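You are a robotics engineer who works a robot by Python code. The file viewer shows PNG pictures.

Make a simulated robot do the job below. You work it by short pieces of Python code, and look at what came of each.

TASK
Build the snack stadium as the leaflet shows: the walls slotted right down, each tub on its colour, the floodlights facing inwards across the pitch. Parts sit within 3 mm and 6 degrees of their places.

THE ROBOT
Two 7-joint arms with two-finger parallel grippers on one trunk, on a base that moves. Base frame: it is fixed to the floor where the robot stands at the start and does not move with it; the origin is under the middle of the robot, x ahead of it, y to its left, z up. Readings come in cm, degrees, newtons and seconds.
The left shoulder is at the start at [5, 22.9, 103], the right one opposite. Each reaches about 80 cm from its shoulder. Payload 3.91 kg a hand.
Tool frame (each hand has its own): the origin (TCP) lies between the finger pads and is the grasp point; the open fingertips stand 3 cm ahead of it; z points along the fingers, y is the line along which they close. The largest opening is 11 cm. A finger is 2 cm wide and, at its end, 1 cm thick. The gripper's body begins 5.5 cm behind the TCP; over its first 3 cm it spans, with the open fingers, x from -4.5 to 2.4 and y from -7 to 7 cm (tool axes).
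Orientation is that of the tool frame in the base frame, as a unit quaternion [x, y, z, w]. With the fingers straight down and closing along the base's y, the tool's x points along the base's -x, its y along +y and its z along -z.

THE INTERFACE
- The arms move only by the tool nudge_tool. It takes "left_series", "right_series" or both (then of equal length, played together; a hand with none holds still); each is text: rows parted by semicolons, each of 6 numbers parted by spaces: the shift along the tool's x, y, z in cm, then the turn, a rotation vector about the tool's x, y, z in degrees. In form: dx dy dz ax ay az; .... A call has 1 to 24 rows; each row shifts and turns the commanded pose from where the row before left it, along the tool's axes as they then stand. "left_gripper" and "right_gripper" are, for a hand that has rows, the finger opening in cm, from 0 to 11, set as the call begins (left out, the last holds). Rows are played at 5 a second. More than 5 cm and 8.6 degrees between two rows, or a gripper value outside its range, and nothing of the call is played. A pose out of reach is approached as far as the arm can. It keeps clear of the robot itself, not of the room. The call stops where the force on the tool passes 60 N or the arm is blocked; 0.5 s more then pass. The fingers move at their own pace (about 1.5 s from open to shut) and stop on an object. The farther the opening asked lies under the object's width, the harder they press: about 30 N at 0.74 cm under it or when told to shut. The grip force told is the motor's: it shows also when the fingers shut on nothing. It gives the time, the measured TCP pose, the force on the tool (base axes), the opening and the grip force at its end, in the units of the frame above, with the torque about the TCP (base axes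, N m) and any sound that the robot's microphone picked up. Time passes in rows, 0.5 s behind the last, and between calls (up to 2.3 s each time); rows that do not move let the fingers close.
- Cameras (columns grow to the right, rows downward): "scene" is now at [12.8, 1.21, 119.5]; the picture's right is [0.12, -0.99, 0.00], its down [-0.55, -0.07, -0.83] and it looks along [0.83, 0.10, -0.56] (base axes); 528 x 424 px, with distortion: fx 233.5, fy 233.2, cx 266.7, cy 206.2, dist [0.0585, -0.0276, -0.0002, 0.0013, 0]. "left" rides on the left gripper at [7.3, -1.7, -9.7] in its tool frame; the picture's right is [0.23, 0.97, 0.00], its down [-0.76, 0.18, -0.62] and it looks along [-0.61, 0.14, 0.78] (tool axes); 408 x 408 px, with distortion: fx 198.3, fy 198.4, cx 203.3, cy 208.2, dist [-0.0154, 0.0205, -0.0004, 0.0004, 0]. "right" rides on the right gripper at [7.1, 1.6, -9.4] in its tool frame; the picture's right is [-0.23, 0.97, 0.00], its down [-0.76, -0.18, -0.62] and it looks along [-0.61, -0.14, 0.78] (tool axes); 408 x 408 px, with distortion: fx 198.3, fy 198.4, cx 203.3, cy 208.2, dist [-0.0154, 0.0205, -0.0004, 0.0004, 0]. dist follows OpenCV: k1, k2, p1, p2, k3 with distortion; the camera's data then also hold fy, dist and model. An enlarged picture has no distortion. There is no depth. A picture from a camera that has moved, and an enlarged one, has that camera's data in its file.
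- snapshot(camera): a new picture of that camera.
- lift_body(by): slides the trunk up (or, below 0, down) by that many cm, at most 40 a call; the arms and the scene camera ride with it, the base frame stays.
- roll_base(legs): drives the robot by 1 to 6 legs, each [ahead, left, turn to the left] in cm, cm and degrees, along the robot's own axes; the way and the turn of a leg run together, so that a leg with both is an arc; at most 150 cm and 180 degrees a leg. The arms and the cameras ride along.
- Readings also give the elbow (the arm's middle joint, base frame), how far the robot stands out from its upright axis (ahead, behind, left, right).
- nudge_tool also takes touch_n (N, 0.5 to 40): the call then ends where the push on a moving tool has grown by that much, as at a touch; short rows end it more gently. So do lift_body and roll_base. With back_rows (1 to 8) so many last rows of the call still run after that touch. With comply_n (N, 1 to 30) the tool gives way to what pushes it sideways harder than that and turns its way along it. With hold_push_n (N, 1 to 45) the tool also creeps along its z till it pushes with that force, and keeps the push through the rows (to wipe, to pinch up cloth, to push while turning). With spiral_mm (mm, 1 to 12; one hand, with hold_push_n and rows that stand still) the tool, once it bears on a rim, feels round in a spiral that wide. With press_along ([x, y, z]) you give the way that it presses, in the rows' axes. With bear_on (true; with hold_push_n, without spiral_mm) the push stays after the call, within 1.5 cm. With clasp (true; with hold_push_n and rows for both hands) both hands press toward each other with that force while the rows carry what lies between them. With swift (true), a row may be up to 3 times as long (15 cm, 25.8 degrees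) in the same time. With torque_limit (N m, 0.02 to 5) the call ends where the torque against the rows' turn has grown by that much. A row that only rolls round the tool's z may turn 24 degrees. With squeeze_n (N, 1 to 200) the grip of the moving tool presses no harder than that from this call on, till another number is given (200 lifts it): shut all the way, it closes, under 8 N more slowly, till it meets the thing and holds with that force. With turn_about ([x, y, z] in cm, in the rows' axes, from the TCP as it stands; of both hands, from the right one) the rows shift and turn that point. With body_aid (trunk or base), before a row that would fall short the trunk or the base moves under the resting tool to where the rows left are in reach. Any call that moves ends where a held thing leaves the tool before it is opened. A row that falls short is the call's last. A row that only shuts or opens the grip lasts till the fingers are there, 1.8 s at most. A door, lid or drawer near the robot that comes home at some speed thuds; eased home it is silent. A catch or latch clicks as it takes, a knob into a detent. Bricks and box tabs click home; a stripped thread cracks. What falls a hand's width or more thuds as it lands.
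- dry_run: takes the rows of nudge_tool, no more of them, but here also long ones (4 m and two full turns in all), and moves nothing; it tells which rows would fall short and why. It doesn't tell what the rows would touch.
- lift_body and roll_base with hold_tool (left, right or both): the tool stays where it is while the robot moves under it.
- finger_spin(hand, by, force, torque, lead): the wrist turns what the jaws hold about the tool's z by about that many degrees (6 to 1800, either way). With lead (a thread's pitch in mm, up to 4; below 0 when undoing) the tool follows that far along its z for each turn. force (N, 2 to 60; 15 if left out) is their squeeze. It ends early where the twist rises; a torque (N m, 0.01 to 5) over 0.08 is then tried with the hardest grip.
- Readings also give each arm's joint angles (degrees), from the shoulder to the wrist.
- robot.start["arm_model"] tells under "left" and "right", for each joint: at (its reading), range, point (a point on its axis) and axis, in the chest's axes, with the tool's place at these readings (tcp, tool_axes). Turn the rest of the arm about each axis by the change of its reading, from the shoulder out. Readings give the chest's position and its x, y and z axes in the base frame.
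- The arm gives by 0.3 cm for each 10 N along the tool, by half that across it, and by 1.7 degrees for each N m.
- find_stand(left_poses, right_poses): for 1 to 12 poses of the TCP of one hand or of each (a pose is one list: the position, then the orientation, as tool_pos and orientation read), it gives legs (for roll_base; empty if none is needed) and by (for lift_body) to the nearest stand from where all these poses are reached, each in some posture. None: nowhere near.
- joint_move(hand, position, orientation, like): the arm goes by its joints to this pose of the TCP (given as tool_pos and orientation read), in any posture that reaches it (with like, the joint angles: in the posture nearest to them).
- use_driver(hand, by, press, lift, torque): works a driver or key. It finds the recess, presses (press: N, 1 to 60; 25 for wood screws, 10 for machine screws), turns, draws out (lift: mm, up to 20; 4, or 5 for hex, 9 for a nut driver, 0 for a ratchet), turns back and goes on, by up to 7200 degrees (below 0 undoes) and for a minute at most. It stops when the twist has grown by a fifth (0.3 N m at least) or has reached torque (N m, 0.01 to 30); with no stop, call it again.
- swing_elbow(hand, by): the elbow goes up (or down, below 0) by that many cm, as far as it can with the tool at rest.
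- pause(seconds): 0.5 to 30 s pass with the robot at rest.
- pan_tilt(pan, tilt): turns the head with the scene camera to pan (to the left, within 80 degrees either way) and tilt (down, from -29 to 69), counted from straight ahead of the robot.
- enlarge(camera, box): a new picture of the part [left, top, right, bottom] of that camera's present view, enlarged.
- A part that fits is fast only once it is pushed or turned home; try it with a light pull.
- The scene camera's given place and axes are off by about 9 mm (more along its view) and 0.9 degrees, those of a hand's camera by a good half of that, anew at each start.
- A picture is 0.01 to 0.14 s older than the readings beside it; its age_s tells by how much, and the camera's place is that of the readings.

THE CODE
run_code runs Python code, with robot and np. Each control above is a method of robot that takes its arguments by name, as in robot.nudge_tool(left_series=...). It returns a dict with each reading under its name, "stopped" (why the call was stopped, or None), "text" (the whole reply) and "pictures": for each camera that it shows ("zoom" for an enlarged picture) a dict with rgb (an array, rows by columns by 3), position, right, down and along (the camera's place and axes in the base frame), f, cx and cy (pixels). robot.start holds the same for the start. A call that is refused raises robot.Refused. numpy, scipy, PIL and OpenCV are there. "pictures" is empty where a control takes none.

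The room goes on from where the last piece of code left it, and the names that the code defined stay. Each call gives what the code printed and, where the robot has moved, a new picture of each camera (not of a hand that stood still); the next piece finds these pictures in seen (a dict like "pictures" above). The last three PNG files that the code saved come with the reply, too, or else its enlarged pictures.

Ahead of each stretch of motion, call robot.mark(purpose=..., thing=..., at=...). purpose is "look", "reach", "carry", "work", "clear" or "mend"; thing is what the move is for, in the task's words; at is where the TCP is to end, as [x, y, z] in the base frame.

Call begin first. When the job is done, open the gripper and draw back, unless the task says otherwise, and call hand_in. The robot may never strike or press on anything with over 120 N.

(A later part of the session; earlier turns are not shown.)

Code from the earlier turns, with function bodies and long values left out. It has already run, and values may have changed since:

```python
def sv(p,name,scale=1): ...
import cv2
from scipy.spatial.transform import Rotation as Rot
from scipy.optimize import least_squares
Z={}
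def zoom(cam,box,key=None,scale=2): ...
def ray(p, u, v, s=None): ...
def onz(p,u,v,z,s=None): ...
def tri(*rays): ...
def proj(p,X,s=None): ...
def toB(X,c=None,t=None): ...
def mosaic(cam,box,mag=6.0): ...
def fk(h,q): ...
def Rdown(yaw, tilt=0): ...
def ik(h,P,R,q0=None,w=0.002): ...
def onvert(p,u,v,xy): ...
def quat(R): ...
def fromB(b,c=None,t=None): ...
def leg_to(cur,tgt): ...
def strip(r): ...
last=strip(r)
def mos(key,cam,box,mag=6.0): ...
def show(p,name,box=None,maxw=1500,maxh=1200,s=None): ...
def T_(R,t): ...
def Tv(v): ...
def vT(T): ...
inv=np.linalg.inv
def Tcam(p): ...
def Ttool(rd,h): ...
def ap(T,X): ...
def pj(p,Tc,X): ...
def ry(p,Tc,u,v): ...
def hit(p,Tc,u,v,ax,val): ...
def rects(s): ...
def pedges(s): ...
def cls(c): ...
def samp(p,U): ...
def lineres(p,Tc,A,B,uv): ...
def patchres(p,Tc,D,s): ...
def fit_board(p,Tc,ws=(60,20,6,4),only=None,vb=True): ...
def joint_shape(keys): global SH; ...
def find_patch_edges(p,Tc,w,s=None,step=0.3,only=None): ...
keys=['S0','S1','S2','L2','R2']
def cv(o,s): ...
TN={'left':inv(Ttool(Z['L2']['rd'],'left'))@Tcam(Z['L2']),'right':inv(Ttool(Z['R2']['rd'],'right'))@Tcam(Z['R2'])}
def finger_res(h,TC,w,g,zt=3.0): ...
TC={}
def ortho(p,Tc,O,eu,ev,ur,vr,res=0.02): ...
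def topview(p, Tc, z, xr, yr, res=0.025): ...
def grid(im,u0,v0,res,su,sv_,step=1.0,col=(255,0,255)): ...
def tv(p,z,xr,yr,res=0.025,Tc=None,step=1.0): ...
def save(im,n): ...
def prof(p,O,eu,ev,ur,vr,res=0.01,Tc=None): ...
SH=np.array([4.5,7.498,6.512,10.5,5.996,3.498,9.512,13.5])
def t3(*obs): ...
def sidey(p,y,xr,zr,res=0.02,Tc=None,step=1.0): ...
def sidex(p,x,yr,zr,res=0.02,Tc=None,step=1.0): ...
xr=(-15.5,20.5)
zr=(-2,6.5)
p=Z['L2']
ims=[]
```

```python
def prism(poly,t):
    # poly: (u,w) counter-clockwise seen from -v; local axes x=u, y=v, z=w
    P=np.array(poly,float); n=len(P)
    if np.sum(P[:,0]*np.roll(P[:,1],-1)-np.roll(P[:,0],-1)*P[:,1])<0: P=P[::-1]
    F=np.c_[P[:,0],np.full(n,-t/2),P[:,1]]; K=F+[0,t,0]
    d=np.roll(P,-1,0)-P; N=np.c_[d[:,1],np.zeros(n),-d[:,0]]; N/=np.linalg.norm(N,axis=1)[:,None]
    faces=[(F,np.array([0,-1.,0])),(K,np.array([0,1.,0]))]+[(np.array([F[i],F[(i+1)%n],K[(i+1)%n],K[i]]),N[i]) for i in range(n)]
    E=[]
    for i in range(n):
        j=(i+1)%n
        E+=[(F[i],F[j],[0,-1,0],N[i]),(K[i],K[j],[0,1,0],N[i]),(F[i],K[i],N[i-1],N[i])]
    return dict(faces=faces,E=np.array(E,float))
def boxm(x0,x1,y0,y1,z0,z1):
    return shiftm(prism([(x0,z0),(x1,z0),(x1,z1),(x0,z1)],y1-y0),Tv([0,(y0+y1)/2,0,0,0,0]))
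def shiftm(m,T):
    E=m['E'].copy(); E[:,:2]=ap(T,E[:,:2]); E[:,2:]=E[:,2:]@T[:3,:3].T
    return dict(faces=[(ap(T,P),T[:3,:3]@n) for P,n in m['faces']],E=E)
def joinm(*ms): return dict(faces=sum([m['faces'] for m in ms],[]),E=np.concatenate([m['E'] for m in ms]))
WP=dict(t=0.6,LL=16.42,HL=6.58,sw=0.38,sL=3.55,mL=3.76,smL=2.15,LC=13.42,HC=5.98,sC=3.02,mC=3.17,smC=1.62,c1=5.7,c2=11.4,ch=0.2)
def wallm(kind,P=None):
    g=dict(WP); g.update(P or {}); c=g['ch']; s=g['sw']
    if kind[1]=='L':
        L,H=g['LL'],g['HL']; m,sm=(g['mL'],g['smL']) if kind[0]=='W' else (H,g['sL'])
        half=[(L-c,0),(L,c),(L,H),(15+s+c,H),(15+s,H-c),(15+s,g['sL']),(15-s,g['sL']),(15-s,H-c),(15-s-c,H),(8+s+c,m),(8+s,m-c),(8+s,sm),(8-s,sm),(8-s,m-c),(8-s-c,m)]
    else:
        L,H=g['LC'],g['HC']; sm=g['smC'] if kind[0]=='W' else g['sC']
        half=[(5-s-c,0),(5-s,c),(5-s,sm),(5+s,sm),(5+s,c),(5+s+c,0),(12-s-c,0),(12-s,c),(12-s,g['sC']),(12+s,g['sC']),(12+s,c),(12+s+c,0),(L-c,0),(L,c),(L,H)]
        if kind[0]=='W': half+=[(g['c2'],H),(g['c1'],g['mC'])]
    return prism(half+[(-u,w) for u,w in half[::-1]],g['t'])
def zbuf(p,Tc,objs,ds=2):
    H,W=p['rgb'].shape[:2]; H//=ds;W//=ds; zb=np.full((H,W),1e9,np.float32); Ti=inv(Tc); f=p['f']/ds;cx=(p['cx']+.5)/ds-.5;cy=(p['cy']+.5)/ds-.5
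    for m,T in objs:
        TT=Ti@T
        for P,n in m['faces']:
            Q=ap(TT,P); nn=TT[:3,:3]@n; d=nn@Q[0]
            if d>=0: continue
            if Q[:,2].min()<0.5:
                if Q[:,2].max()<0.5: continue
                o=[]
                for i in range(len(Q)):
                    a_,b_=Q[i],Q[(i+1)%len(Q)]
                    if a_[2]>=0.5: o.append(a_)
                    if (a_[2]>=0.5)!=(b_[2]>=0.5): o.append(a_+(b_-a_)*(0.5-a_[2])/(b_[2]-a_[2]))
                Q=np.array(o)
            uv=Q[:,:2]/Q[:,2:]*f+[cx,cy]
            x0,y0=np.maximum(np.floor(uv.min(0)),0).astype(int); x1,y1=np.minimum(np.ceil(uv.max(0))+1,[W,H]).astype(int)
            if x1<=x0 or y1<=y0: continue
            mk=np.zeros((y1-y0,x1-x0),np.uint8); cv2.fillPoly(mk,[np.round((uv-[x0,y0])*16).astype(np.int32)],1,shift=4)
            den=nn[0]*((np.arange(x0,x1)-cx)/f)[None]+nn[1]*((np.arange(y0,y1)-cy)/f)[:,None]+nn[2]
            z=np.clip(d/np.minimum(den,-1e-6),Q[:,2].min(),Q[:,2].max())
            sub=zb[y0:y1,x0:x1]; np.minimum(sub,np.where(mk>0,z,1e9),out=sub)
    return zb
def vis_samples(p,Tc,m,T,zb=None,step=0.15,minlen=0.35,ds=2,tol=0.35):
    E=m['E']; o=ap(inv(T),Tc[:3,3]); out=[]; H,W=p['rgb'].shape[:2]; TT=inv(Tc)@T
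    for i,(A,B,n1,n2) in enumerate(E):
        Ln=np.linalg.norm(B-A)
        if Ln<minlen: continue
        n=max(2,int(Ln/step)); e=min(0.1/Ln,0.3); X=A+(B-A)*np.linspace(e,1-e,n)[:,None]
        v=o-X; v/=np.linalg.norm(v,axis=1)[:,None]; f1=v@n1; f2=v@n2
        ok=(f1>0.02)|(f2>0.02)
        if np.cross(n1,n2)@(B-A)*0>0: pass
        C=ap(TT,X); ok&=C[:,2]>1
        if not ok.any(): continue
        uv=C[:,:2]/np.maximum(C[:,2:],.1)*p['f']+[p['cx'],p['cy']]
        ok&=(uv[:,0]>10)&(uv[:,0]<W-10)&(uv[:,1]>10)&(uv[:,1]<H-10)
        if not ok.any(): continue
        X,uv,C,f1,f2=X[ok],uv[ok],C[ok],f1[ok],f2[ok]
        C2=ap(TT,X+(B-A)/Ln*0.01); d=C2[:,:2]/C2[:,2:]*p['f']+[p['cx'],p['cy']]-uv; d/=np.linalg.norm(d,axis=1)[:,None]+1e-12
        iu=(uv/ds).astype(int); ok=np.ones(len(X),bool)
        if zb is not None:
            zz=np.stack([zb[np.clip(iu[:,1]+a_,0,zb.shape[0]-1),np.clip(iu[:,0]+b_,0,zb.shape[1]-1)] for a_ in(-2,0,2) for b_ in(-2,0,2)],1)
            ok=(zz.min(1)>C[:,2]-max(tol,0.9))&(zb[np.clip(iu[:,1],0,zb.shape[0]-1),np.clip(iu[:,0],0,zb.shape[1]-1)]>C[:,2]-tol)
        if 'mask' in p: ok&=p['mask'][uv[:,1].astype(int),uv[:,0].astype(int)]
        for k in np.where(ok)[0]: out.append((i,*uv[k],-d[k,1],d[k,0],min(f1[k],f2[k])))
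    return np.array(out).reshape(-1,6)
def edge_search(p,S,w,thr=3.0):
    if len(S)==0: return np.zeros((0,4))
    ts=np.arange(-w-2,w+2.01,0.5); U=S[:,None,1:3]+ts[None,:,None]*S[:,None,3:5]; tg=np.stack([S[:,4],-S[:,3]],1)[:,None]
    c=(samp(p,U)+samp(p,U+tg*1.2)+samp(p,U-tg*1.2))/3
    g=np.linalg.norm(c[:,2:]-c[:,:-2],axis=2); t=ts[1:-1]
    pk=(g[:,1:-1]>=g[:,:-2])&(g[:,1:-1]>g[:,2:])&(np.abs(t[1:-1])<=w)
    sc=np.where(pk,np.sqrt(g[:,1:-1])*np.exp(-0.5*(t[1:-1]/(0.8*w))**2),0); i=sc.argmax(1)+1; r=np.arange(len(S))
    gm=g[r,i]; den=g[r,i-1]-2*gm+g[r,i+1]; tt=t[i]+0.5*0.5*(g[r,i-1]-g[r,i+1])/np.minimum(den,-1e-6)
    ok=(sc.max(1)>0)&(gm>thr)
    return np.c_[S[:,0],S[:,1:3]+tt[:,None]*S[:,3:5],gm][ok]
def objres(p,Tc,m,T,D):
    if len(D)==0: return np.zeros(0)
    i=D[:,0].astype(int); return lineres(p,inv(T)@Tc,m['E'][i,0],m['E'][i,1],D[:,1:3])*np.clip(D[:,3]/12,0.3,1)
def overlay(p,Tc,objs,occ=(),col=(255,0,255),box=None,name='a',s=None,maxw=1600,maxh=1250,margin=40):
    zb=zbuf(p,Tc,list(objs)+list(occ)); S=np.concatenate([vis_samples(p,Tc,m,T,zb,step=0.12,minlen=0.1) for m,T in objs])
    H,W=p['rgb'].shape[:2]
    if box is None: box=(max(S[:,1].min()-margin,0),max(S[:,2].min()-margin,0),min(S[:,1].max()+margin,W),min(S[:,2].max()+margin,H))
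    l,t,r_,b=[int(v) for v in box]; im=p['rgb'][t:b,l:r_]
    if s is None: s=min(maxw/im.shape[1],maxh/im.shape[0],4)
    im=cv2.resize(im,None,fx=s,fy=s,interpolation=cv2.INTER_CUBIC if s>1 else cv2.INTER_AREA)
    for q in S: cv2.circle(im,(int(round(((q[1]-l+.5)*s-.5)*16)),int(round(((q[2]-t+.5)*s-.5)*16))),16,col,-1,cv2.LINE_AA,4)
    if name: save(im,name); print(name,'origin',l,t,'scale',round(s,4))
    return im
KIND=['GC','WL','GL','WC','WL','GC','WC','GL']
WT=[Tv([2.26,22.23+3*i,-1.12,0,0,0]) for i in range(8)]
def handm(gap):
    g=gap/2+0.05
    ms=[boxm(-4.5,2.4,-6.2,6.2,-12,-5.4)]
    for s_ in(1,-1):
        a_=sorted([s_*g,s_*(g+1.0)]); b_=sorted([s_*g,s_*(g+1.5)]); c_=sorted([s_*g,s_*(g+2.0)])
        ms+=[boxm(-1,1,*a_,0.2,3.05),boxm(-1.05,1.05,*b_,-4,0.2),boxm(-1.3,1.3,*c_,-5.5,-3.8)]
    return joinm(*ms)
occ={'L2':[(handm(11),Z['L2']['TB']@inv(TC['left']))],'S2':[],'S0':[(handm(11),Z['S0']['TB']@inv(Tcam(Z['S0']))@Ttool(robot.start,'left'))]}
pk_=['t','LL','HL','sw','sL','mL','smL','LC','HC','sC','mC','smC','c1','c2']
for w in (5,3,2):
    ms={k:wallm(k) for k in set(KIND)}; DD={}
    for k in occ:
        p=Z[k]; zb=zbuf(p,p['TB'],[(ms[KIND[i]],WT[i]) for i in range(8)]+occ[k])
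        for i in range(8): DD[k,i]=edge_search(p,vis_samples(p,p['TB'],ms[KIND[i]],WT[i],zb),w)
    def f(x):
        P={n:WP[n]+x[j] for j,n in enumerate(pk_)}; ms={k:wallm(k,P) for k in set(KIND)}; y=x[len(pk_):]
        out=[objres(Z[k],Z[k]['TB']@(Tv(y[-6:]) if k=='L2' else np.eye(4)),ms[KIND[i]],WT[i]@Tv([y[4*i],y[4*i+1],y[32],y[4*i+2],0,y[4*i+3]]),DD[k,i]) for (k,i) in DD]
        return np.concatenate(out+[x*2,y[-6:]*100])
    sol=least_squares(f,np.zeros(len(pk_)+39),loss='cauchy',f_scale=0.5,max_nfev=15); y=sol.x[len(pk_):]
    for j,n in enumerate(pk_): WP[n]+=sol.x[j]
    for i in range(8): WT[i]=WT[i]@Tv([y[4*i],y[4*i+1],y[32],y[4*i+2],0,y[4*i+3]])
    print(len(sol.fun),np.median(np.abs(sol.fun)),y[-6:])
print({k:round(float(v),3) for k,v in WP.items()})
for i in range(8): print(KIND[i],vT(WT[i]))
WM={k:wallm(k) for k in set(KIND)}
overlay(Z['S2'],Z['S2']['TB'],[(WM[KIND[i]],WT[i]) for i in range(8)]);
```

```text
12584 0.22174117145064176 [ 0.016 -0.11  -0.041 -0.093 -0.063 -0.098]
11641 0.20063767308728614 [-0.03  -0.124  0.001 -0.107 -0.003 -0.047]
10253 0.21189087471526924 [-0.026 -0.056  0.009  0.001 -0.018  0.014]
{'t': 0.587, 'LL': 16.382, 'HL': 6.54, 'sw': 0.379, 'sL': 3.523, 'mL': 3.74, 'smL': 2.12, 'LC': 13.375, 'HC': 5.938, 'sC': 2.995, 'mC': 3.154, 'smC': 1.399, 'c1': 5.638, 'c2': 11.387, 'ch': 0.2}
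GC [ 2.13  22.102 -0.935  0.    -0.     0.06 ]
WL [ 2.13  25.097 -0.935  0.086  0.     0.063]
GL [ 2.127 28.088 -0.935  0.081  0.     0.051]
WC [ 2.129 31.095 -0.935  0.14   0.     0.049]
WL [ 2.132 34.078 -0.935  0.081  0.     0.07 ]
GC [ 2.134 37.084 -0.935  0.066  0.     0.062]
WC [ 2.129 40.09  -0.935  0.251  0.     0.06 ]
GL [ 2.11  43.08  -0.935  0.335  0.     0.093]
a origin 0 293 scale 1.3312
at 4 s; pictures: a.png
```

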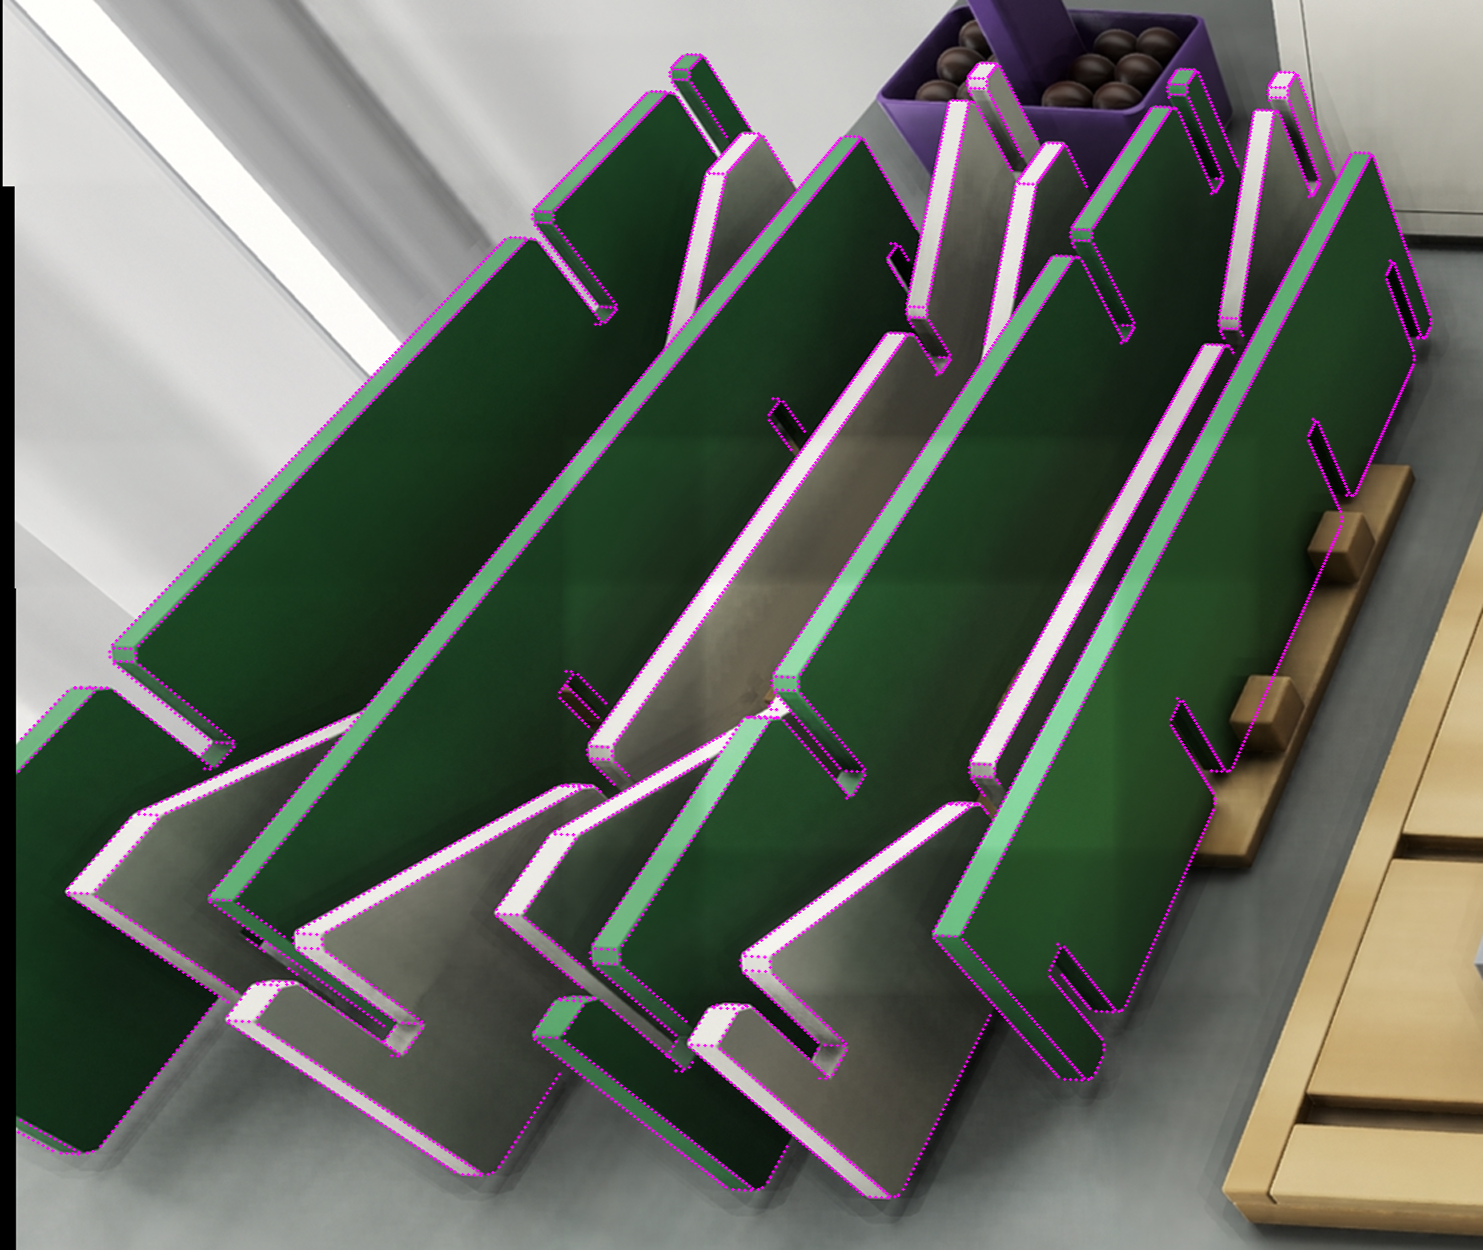

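```python
import json
LOG=[]
def tool_from_pic(p,h): return Tcam(p)@inv(TN[h])
for k,h in (('L2','left'),('R2','right')): print(vT(tool_from_pic(Z[k],h)@TC[h]@inv(Z[k]['TB'])))
print(vT(Tcam(Z['S2'])@inv(Z['S2']['TB'])))
v=vT(tool_from_pic(Z['L2'],'left')@TC['left']@inv(Z['L2']['TB'])); v2=vT(tool_from_pic(Z['R2'],'right')@TC['right']@inv(Z['R2']['TB']))
TWBh={'left':Tv([*v[:3],0,0,v[5]]),'right':Tv([*v2[:3],0,0,v2[5]])}
CUR={'left':tool_from_pic(Z['L2'],'left'),'right':tool_from_pic(Z['R2'],'right')}
def PB(x,y,z,yaw=0,tilt=0): return T_(Rdown(yaw,tilt),[x,y,z])
def desc(T):
    e=Rot.from_matrix(T[:3,:3]@np.diag([-1.,1,-1])).as_euler('ZYX',degrees=True); return np.r_[T[:3,3],e]
def curB(h): return inv(TWBh[h])@CUR[h]
def plan(T0,way,vmax=4.2,wmax=8.0,blend=3.0,ramp=2.5,n=None):
    Ts=[T0]+list(way); P=[T[:3,3] for T in Ts]; Rs=[Rot.from_matrix(T[:3,:3]) for T in Ts]
    def at(i,a):
        return P[i]+(P[i+1]-P[i])*a, Rot.from_rotvec((Rs[i+1]*Rs[i].inv()).as_rotvec()*a)*Rs[i]
    def mix(A,B,a): return A[0]+(B[0]-A[0])*a, Rot.from_rotvec((B[1]*A[1].inv()).as_rotvec()*a)*A[1]
    m=len(Ts)-1; Ls=[max(np.linalg.norm(P[i+1]-P[i]),1e-6) for i in range(m)]
    bl=list(blend) if np.iterable(blend) else [blend]*(m-1)
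    pts=[]; a0=0
    for i in range(m):
        a1=1 if i==m-1 else 1-min(bl[i]/Ls[i],0.5)
        pts+=[at(i,a) for a in np.linspace(a0,a1,30)]
        if i<m-1:
            a0=min(bl[i]/Ls[i+1],0.5); A=at(i,a1);C=at(i,1);B=at(i+1,a0)
            pts+=[mix(mix(A,C,t),mix(C,B,t),t) for t in np.linspace(0,1,20)[1:-1]]
    ds=[max(np.linalg.norm(b[0]-a_[0])/vmax,np.degrees((b[1]*a_[1].inv()).magnitude())/wmax) for a_,b in zip(pts[:-1],pts[1:])]
    s=np.r_[0,np.cumsum(ds)]; Stot=s[-1]
    def prof(N):
        t=np.arange(N)+0.5; v=np.minimum(1,np.minimum(t,N-t)/ramp); return v
    N=1
    while prof(N).sum()<Stot: N+=1
    N=max(N,n or 1); v=prof(N); sk=np.cumsum(v)/v.sum()*Stot
    out=[]
    for q in sk:
        j=min(np.searchsorted(s,q-1e-9),len(s)-1); j=max(j,1); a_=(q-s[j-1])/max(s[j]-s[j-1],1e-12)
        p_,r_=mix(pts[j-1],pts[j],np.clip(a_,0,1)); out.append(T_(r_.as_matrix(),p_))
    out[-1]=Ts[-1]
    return out
def rows(T0,poses):
    o=[]
    for T in poses: o.append(vT(inv(T0)@T)); T0=T
    return o
def txt(rs): return '; '.join(' '.join('%.4f'%x for x in r) for r in rs)
def upd(r,vb=True):
    global last
    last=strip(r); pics=r.get('pictures',{})
    for h in('left','right'):
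        Tr=Ttool(last,h)
        if h in pics: CUR[h]=tool_from_pic(pics[h],h); LOG.append((h,Tr,Tcam(pics[h]),dict(last)))
        elif np.linalg.norm(Tr[:3,3]-CUR[h][:3,3])>0.3: CUR[h]=Tr
    if vb:
        print('t',last['time_s'],'stopped:',r['stopped'],'pics',list(pics))
        for h in('left','right'): print(' ',h,'B',desc(curB(h)),'F',last[h+'_ft_force'],'M',last[h+'_moment'],'gap',last[h+'_finger_gap'],last[h+'_grip_force'],'q',last[h+'_joint angles'])
        extra=[l for l in r['text'].split('\n') if not l.startswith(('left_','right_','time_s','trunk','robot x','stands','chest','head pan'))]
        if extra: print('  >>',extra)
    return r
def mark(purpose,thing,h,TBend): robot.mark(purpose=purpose,thing=thing,at=[round(float(x),1) for x in (TWBh[h]@TBend)[:3,3]])
def go(left=None,right=None,lg=None,rg=None,dry=False,hold=0,vmax=4.2,wmax=8.0,blend=3.0,ramp=2.5,n=None,vb=True,**kw):
    W={h:w for h,w in(('left',left),('right',right)) if w is not None}
    pl={h:plan(curB(h),w,vmax,wmax,blend,ramp,n) for h,w in W.items()}; N=max(len(v) for v in pl.values())
    pl={h:plan(curB(h),w,vmax,wmax,blend,ramp,N) for h,w in W.items()}
    rs={h:rows(curB(h),v)+[np.zeros(6)]*hold for h,v in pl.items()}; N+=hold
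    if dry:
        k=int(np.ceil(N/24)); r=robot.dry_run(**{h+'_series':txt(rows(curB(h),v[::-1][::k][::-1])) for h,v in pl.items()}); print(N,'rows;',r['text']); return r
    for a_ in range(0,N,24):
        args={h+'_series':txt(v[a_:a_+24]) for h,v in rs.items()}
        if lg is not None: args['left_gripper']=lg
        if rg is not None: args['right_gripper']=rg
        r=upd(robot.nudge_tool(**args,**kw),vb and (a_+24>=N))
        if r['stopped']: print('STOP',r['stopped']); break
    return r
print(desc(curB('left')),desc(curB('right')))
go(left=[PB(2.2,25.15,9.8)],right=[PB(-3,-33,22)],dry=True);
```

```text
[ 74.909  17.206  79.459  -0.003   0.013 -16.728]
[ 74.988  17.235  79.54    0.047   0.003 -16.895]
[ 74.512  17.048  80.234  -0.212   0.385 -16.824]
[ 0.113 21.726 26.631 -0.521  0.     0.   ] [ -1.847 -14.727  26.17   -0.353   0.017   0.113]
7 rows; every row is in reach
at 4 s; pictures: scene
```

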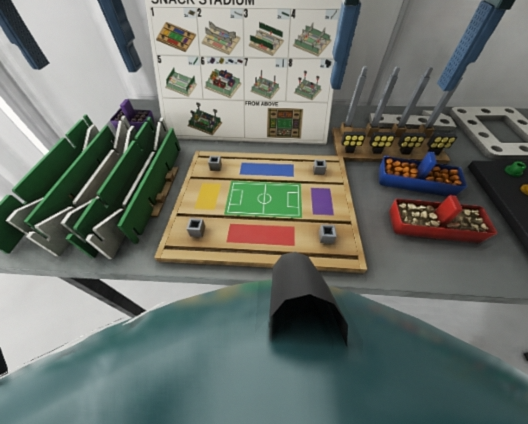

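```python
tg=PB(2.2,25.15,9.8)
mark('reach','first white long wall','left',tg)
r=go(left=[tg],right=[PB(-3,-33,22)],lg=1.5,rg=4.0,n=9)
for h,Tr,Tc,_ in LOG: print(h,vT(inv(Tr)@Tc@inv(TN[h])))
```

```text
t 6.8 stopped: None pics []
  left B [ 2.129 25.058  9.861  0.046  0.113 -0.017] F [-0.1, -0.1, 0.9] M [-0.03, 0.02, -0.02] gap 1.55 0.0 q [101.6, 60.5, -95.4, 107.0, -83.1, 93.1, -133.0]
  right B [ -3.165 -33.134  21.87    0.1     0.      0.   ] F [0.2, -0.7, 0.2] M [-0.01, 0.03, 0.04] gap 4.03 0.0 q [116.4, 63.2, -89.3, 108.8, -70.2, 108.7, -131.5]
  >> ["left joints allow a turn about the tool's z of: [40.0, -300.0]", "right joints allow a turn about the tool's z of: [310.0, -40.0]"]
at 7 s; pictures: scene, right, left
```

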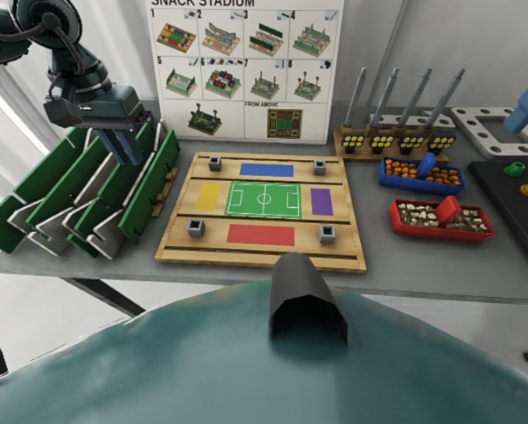

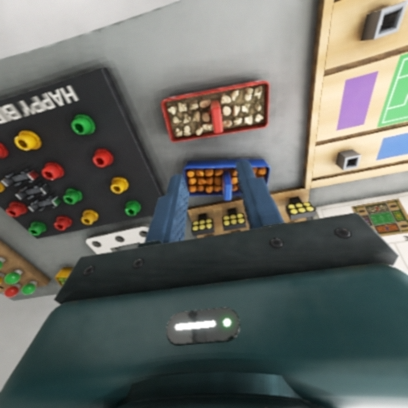

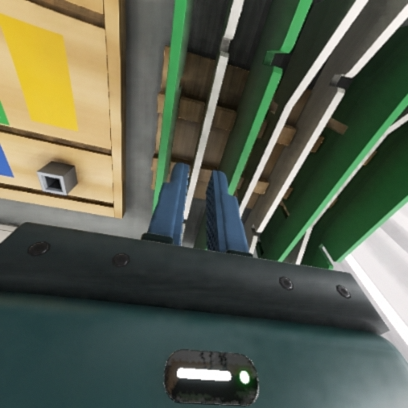

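```python
r=robot.snapshot(camera='left'); print(r.keys()); print(r['text'])
print({k:v for k,v in r['pictures']['left'].items() if k!='rgb'})
print({k:v for k,v in seen['left'].items() if k!='rgb'})
mos('L3','left',[0,0,408,255]); mos('R3','right',[130,0,408,255])
for k,h in (('L3','left'),('R3','right')):
    print(Z[k]['position'],Z[k]['right'],Z[k]['along']); print(desc(inv(TWBh[h])@tool_from_pic(Z[k],h)))
    LOG.append((h,Ttool(last,h),Tcam(Z[k]),dict(last)))
def predB(p,h): return inv(TWBh[h])@tool_from_pic(p,h)@TC[h]
p=Z['L3']; Tc=predB(p,'left')
overlay(p,Tc,[(WM[KIND[i]],WT[i]) for i in range(8)]+[(handm(1.5),Tc@inv(TC['left']))],box=(0,0,2439,1517));
```

```text
dict_keys(['stopped', 'text', 'taken', 'pictures'])
taken
{'position': array([76.73, 41.13, 99.05]), 'right': array([0.061, 0.998, 0.   ]), 'down': array([ 0.782, -0.048,  0.622]), 'along': array([ 0.62 , -0.038, -0.783]), 'f': 198.3, 'cx': 203.3, 'cy': 208.2, 'fy': 198.4, 'dist': array([-0.015,  0.021, -0.   ,  0.   ,  0.   ]), 'model': 'radial', 'age_s': 0.023}
{'position': array([76.73, 41.13, 99.05]), 'right': array([0.061, 0.998, 0.   ]), 'down': array([ 0.782, -0.048,  0.622]), 'along': array([ 0.62 , -0.038, -0.783]), 'f': 198.3, 'cx': 203.3, 'cy': 208.2, 'fy': 198.4, 'dist': array([-0.015,  0.021, -0.   ,  0.   ,  0.   ]), 'model': 'radial', 'age_s': 0.023}
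[76.73 41.13 99.05] [0.061 0.998 0.   ] [ 0.62  -0.038 -0.783]
[ 2.111 25.044  9.837  0.122  0.099 -0.039]
[ 55.99  -9.89 110.97] [0.5   0.866 0.   ] [ 0.539 -0.311 -0.783]
[ -3.182 -33.074  22.104   0.107   0.071   0.112]
a origin 0 0 scale 0.656
at 7 s; pictures: a.png
```

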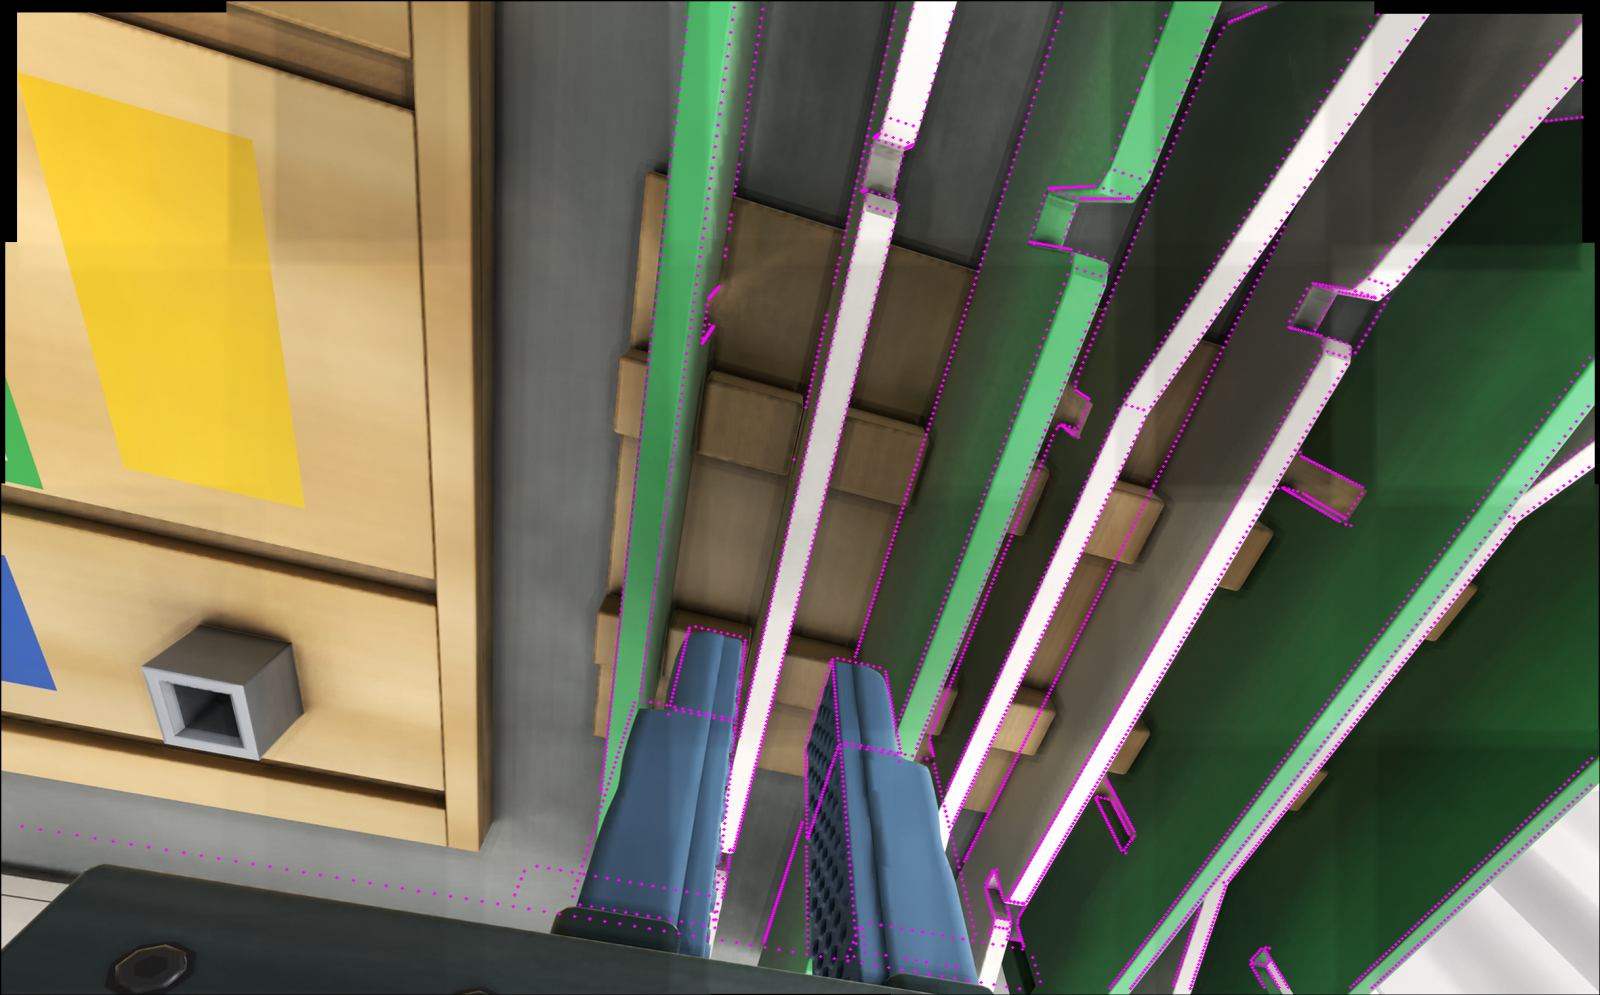

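```python
def handm(gap):
    g=gap/2+0.03
    ms=[boxm(-4.5,2.45,-7,7,-12,-5.0)]
    for s_ in(1,-1):
        a_=sorted([s_*g,s_*(g+1.0)]); b_=sorted([s_*g,s_*(g+1.5)]); c_=sorted([s_*g,s_*(g+2.1)])
        ms+=[boxm(-1,1,*a_,0.2,3.05),boxm(-1.05,1.05,*b_,-4,0.3),boxm(-1.3,1.3,*c_,-5.5,-3.8)]
    return joinm(*ms)
BP=dict(z0=-0.035,gw=0.365,gl=16.47,bx=14.0,by=17.5,so=1.15,sh=2.55,sx=8.5,sy=11.5,gd=0.6,bz=-1.4)
def boardm(P=None):
    g=dict(BP); g.update(P or {}); z0=g['z0']; w=g['gw']
    poly=[(-g['bx'],g['bz']),(g['bx'],g['bz']),(g['bx'],z0)]
    for c in (12,5,-5,-12): poly+=[(c+w,z0),(c+w,z0-g['gd']),(c-w,z0-g['gd']),(c-w,z0)]
    poly+=[(-g['bx'],z0)]
    m=prism(poly,2*g['gl'])
    E=m['E']; keep=(np.abs(E[:,0,1]-E[:,1,1])>1)&(E[:,0,2]>z0-0.01); m['E']=E[keep]
    ms=[m]
    for s_ in(1,-1):
        b_=boxm(-g['bx'],g['bx'],*sorted([s_*g['gl'],s_*g['by']]),g['bz'],z0); E=b_['E']
        b_['E']=E[(E[:,0,2]>z0-0.01)&(E[:,1,2]>z0-0.01)&((np.abs(E[:,0,1])>17)|(np.abs(E[:,1,1])>17))]; ms.append(b_)
    for sx in(1,-1):
        for sy in(1,-1):
            b_=boxm(sx*g['sx']-g['so'],sx*g['sx']+g['so'],sy*g['sy']-g['so'],sy*g['sy']+g['so'],z0,g['sh']); ms.append(b_)
    return joinm(*ms)
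I4=np.eye(4)
BM=boardm()
def patch_vis(p,Tc,zb,w):
    D=find_patch_edges(p,Tc,w)
    if len(D)==0: return np.zeros((0,3))
    ok=[]
    for e,u,v in D:
        X=hit(p,Tc,u,v,2,0); d=ap(inv(Tc),X)[2]; y,x=int(v/2),int(u/2)
        ok.append(zb[max(y-3,0):y+4,max(x-3,0):x+4].min()>d-0.8)
    return D[np.array(ok)]
def collect(p,Tc,objs,occ,w):
    zb=zbuf(p,Tc,list(objs)+list(occ))
    return patch_vis(p,Tc,zb,max(w,3)),[edge_search(p,vis_samples(p,Tc,m,T,zb),w) for m,T in objs]
def allres(p,Tc,objs,Dp,Ds):
    return np.concatenate([patchres(p,Tc,Dp,SH)*1.5 if len(Dp) else []]+[objres(p,Tc,m,T,D) for (m,T),D in zip(objs,Ds)])
def handocc(p,Tc): 
    h=p['cam']; return [(handm(p['rd'][h+'_finger_gap']),Tc@inv(TC[h]))] if h!='scene' else []
def fit_cam(p,Tc,objs,occ=(),ws=(10,5,3,2),vb=True):
    T0=Tc.copy()
    for w in ws:
        Dp,Ds=collect(p,Tc,objs,list(occ)+handocc(p,Tc),w)
        sol=least_squares(lambda v: np.r_[allres(p,Tc@Tv(v),objs,Dp,Ds),v*3],np.zeros(6),loss='cauchy',f_scale=max(w/4,0.5)); Tc=Tc@Tv(sol.x)
    p['TB']=Tc
    if vb: print('cam n',len(Dp),sum(map(len,Ds)),'med %.2f'%np.median(np.abs(sol.fun)),'shift(B)',Tc[:3,3]-T0[:3,3],'rot(B)',np.degrees(Rot.from_matrix(Tc[:3,:3]@T0[:3,:3].T).as_rotvec()))
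    return Tc
def wallobjs(idx=range(8)): return [(WM[KIND[i]],WT[i]) for i in idx]
fit_cam(Z['L3'],predB(Z['L3'],'left'),[(BM,I4)]+wallobjs())
fit_cam(Z['R3'],predB(Z['R3'],'right'),[(BM,I4)])
keys=['S0','S1','S2','L2','R2','L3','R3']
occ0={k:[(handm(11),Z[k]['TB']@inv(Tcam(Z[k]))@Ttool(robot.start,'left'))] if k in('S0','S1') else [] for k in keys}
pk_=['t','LL','HL','sw','sL','mL','smL','LC','HC','sC','mC','smC','c1','c2']; bk_=['z0','gw','gl','bx','by','so','sh','sx','sy']
for w in (3,2):
    DD={k:collect(Z[k],Z[k]['TB'],[(BM,I4)]+wallobjs(),occ0[k]+handocc(Z[k],Z[k]['TB']),w) for k in keys}
    n1=len(pk_);n2=n1+len(bk_);n3=n2+33;n4=n3+6*len(keys)
    def unpack(x):
        P={n:WP[n]+x[j] for j,n in enumerate(pk_)}; Q={n:BP[n]+x[n1+j] for j,n in enumerate(bk_)}; y=x[n2:n3]
        return P,Q,[WT[i]@Tv([y[4*i],y[4*i+1],y[32],y[4*i+2],0,y[4*i+3]]) for i in range(8)],{k:Z[k]['TB']@Tv(x[n3+6*i:n3+6*i+6]) for i,k in enumerate(keys)}
    def f(x):
        P,Q,W_,C_=unpack(x); ms={k:wallm(k,P) for k in set(KIND)}; objs=[(boardm(Q),I4)]+[(ms[KIND[i]],W_[i]) for i in range(8)]
        return np.concatenate([allres(dict(Z[k],f=Z[k]['f']*(1+x[n4+'SLR'.index(k[0])]/100)),C_[k],objs,*DD[k]) for k in keys]+[x*2])
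    sol=least_squares(f,np.zeros(n4+3),loss='cauchy',f_scale=0.5,max_nfev=8)
    P,Q,WT,C_=unpack(sol.x); WP.update(P);BP.update(Q); WM={k:wallm(k) for k in set(KIND)}; BM=boardm()
    for k in keys: Z[k]['TB']=C_[k]
    print(len(sol.fun),np.median(np.abs(sol.fun)),sol.x[n4:])
print({k:round(float(v),3) for k,v in WP.items()});print({k:round(float(v),3) for k,v in BP.items()})
for i in range(8): print(KIND[i],vT(WT[i]))
for k in keys:
    p=Z[k]; h=p['cam']; print(k,vT((Tcam(p) if h=='scene' else tool_from_pic(p,h)@TC[h])@inv(p['TB'])))
```

```text
cam n 95 2659 med 0.46 shift(B) [-0.01  -0.04  -0.141] rot(B) [ 0.175 -0.009 -0.014]
cam n 140 979 med 0.28 shift(B) [ 0.115 -0.197 -0.101] rot(B) [ 0.154 -0.007  0.078]
32634 0.17483036303886101 [0.003 0.034 0.01 ]
33768 0.16505561340694871 [-0.018  0.016  0.017]
{'t': 0.587, 'LL': 16.381, 'HL': 6.555, 'sw': 0.38, 'sL': 3.534, 'mL': 3.745, 'smL': 2.133, 'LC': 13.379, 'HC': 5.956, 'sC': 3.011, 'mC': 3.149, 'smC': 1.405, 'c1': 5.615, 'c2': 11.383, 'ch': 0.2}
{'z0': -0.038, 'gw': 0.37, 'gl': 16.47, 'bx': 13.987, 'by': 17.487, 'so': 1.144, 'sh': 2.399, 'sx': 8.502, 'sy': 11.506, 'gd': 0.6, 'bz': -1.4}
GC [ 2.176 22.136 -0.985  0.011  0.     0.013]
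WL [ 2.173 25.136 -0.985  0.057  0.     0.011]
GL [ 2.167 28.13  -0.985  0.029  0.     0.004]
WC [ 2.177 31.137 -0.984  0.093  0.     0.012]
WL [ 2.174 34.135 -0.984  0.079  0.    -0.   ]
GC [ 2.178 37.143 -0.984  0.072  0.    -0.001]
WC [ 2.17  40.156 -0.984  0.251  0.     0.006]
GL [ 2.171 43.16  -0.984  0.282  0.     0.014]
S0 [ 74.42   16.845  79.951  -0.328   0.229 -16.928]
S1 [ 74.641  16.965  79.991  -0.341   0.233 -16.832]
S2 [ 74.506  17.055  80.233  -0.247   0.325 -16.842]
L2 [ 74.906  17.23   79.501   0.008   0.094 -16.747]
R2 [ 74.986  17.231  79.552   0.011   0.046 -16.91 ]
L3 [ 74.932  17.145  79.659  -0.143   0.075 -16.615]
R3 [ 74.939  17.335  79.566  -0.126   0.039 -16.96 ]
at 7 s; pictures: none, as the robot has not moved
```

```python
CMD={}
def fixhand(k):
    p=Z[k]; h=p['cam']; T=p['TB']@inv(TC[h])
    if h in CMD: print(h,'vision - expected',desc(T)-desc(CMD[h]))
    CMD[h]=T; print(h,'at',desc(T))
fixhand('L3'); fixhand('R3')
TWBh={'left':Tv([74.92,17.19,79.58,0,0,-16.68]),'right':Tv([74.96,17.28,79.56,0,0,-16.93])}
def readB(h): return inv(TWBh[h])@Ttool(last,h)
def curB(h): return CMD[h]
def upd(r,vb=True,hands=('left','right')):
    global last
    last=strip(r)
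    if vb:
        print('t',last['time_s'],'stopped:',r['stopped'])
        for h in hands: print(' ',h,'read B',desc(readB(h)),'F',last[h+'_ft_force'],'M',last[h+'_moment'],'gap',last[h+'_finger_gap'],last[h+'_grip_force'],'q',last[h+'_joint angles'])
        extra=[l for l in r['text'].split('\n') if not l.startswith(('left_','right_','time_s','trunk','robot x','stands','chest','head pan','left joints','right joints'))]
        if extra: print('  >>',extra)
    return r
def go(left=None,right=None,lg=None,rg=None,dry=False,hold=0,vmax=4.2,wmax=8.0,blend=3.0,ramp=2.5,n=None,vb=True,**kw):
    W={h:w for h,w in(('left',left),('right',right)) if w is not None}
    pl={h:plan(curB(h),w,vmax,wmax,blend,ramp,n) for h,w in W.items()}; N=max(len(v) for v in pl.values())
    pl={h:plan(curB(h),w,vmax,wmax,blend,ramp,N) for h,w in W.items()}
    rs={h:rows(curB(h),v)+[np.zeros(6)]*hold for h,v in pl.items()}; N+=hold
    if dry:
        k=int(np.ceil(N/24)); r=robot.dry_run(**{h+'_series':txt(rows(curB(h),v[::-1][::k][::-1])) for h,v in pl.items()}); print(N,'rows;',r['text']); return r
    before={h:readB(h) for h in W}
    for a_ in range(0,N,24):
        args={h+'_series':txt(v[a_:a_+24]) for h,v in rs.items()}
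        if lg is not None: args['left_gripper']=lg
        if rg is not None: args['right_gripper']=rg
        r=robot.nudge_tool(**args,**kw); upd(r,vb and (a_+24>=N or bool(r['stopped'])),list(W))
        if r['stopped']: break
    for h in W:
        off=np.linalg.norm(readB(h)[:3,3]-W[h][-1][:3,3])
        if r['stopped'] or off>0.6:
            print('  !! pose from readings',h,round(off,2)); T=readB(h); CMD[h]=T
        else: CMD[h]=W[h][-1]
    return r
def grip(h,g,n=1,**kw):
    r=robot.nudge_tool(**{h+'_series':txt([np.zeros(6)]*n),h+'_gripper':g},**kw); return upd(r,True,[h])
tg=PB(2.17,25.136,3.4)
mark('reach','first white long wall','left',tg)
r=go(left=[tg],vmax=1.2,touch_n=3)
if not r['stopped']: grip('left',0)
```

```text
left at [ 2.112 25.065  9.706  0.01   0.046  0.113]
right at [ -3.077 -33.209  22.001   0.171   0.051   0.242]
t 9.9 stopped: None
  left read B [ 2.165 25.212  3.27  -0.002  0.     0.   ] F [-0.5, 0.6, 0.3] M [0.0, 0.02, -0.02] gap 1.55 0.0 q [95.8, 60.7, -99.7, 107.7, -88.6, 84.9, -132.8]
t 10.4 stopped: None
  left read B [ 2.165 25.212  3.27  -0.002  0.     0.   ] F [0.1, 0.9, -0.6] M [0.02, -0.01, 0.0] gap 0.56 30.1 q [95.8, 60.8, -99.7, 107.7, -88.6, 84.9, -132.8]
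at 10 s; pictures: scene, left
```

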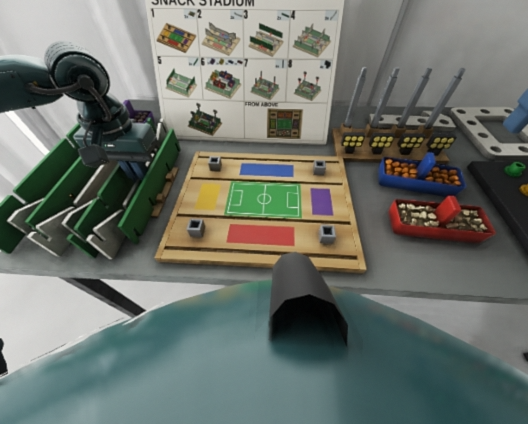

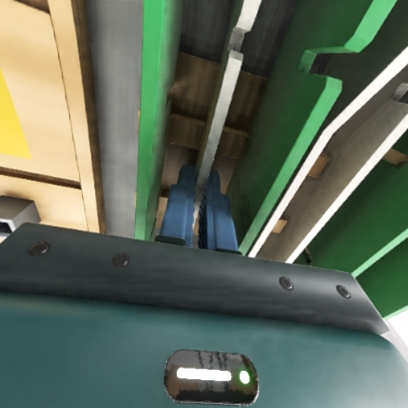

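```python
GZ=BP['z0']-0.6
held=1; G=inv(CMD['left'])@WT[1]
def tool_for(Tobj): return Tobj@inv(G)
tg=tool_for(Tv([5,0,0.7,0,0,90])); print(desc(tg))
way=[PB(2.17,25.136,13.4),PB(5,0,12.5,90),tg]
r=go(left=way,blend=[2.0,4.0],dry=True)
mark('carry','first white long wall','left',tg)
r=go(left=way,blend=[2.0,4.0])
```

```text
[ 4.996 -0.003  5.085 89.989 -0.    -0.057]
17 rows; every row is in reach
t 14.2 stopped: None
  left read B [ 5.093  0.179  5.05  90.007  0.184  0.137] F [0.2, 0.4, -1.2] M [0.02, -0.04, 0.01] gap 0.54 29.7 q [100.5, 18.2, -102.7, 89.4, -79.7, 80.7, -20.2]
at 14 s; pictures: scene, left
```

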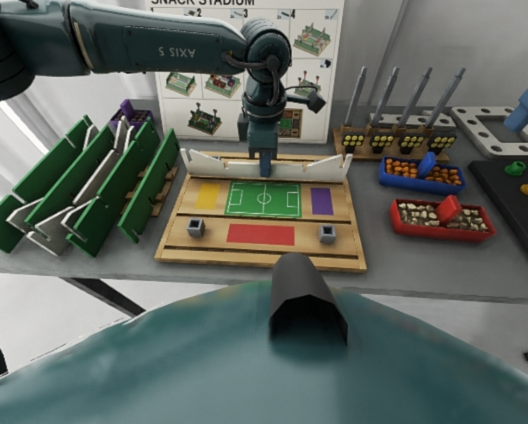

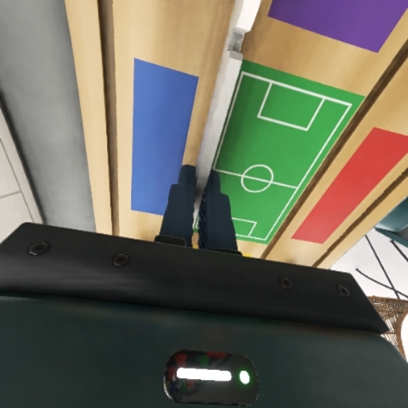

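```python
def fit_obj(ks,m,T,objs,occ=(),ws=(10,6,3,2),vb=True,prior=(3,3,3,3,3,3),free=None):
    T0=T.copy(); prior=np.array(prior,float)
    for w in ws:
        Ds={}
        for k in ks:
            p=Z[k]; zb=zbuf(p,p['TB'],[(m,T)]+list(objs)+[o for o in occ if not(len(o)>2 and o[2]==p['cam'])and len(o)==2]+[o[:2] for o in occ if len(o)>2 and o[2]!=p['cam']]+handocc(p,p['TB']))
            Ds[k]=edge_search(p,vis_samples(p,p['TB'],m,T,zb),w)
        def f(v): return np.concatenate([objres(Z[k],Z[k]['TB'],m,T@Tv(v),Ds[k]) for k in ks]+[vT(inv(T0)@T@Tv(v))*prior])
        sol=least_squares(f,np.zeros(6),loss='cauchy',f_scale=max(w/4,0.5)); T=T@Tv(sol.x)
    if vb: print(ks,'n',[len(Ds[k]) for k in ks],'med %.2f'%np.median(np.abs(sol.fun)),'pose',eul(T))
    return T
def eul(T): return np.r_[T[:3,3],Rot.from_matrix(T[:3,:3]).as_euler('ZYX',degrees=True)]
def hocc(h): return (handm(last[h+'_finger_gap']),CMD[h])
def fit_cam2(k,Tc,objs,occ=(),ws=(10,5,3,2)):
    print(k,end=' '); return fit_cam(Z[k],Tc,objs,occ,ws)
mos('S4','scene',[150,135,375,280]); mos('L4','left',[60,0,408,255]); mos('R4','right',[290,0,408,200])
Tw=CMD['left']@G; wm=WM['WL']
fit_cam2('S4',Z['S2']['TB'],[(BM,I4)],[(wm,Tw),hocc('left')])
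fit_cam2('L4',CMD['left']@TC['left'],[(BM,I4)],[(wm,Tw)],ws=(20,10,5,3,2))
fit_cam2('R4',Z['R3']['TB'],[(BM,I4)],[(wm,Tw),hocc('left')])
fixhand('L4'); Tw=CMD['left']@G; print('pred',eul(Tw))
for ks in (['S4'],['L4'],['S4','L4','R4']): T=fit_obj(ks,wm,Tw,[(BM,I4)],[hocc('left')+('left',)])
overlay(Z['S4'],Z['S4']['TB'],[(wm,T)],[hocc('left')],name='a'); overlay(Z['L4'],Z['L4']['TB'],[(wm,T),(BM,I4)],handocc(Z['L4'],Z['L4']['TB']),name='b');
```

```text
S4 cam n 289 2152 med 0.20 shift(B) [-0.057 -0.028  0.028] rot(B) [-0.011 -0.014 -0.01 ]
L4 cam n 241 795 med 0.37 shift(B) [0.186 0.021 0.094] rot(B) [-0.166  0.096  0.008]
R4 cam n 122 898 med 0.23 shift(B) [0.027 0.012 0.03 ] rot(B) [-0.02   0.048  0.063]
left vision - expected [ 0.169 -0.008  0.075  0.008  0.166  0.096]
left at [ 5.164 -0.011  5.16  89.997  0.166  0.039]
pred [ 5.161 -0.02   0.775 90.008  0.166  0.096]
['S4'] n [729] med 0.46 pose [ 4.828  0.081  0.814 90.059 -0.026  4.262]
['L4'] n [187] med 0.10 pose [ 5.126 -0.038  0.297 90.025  0.129 -0.892]
['S4', 'L4', 'R4'] n [806, 200, 384] med 0.27 pose [ 5.156  0.06   0.863 90.111  0.009  0.043]
a origin 139 41 scale 1.4388
b origin 7 0 scale 0.7711
at 14 s; pictures: a.png, b.png
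```

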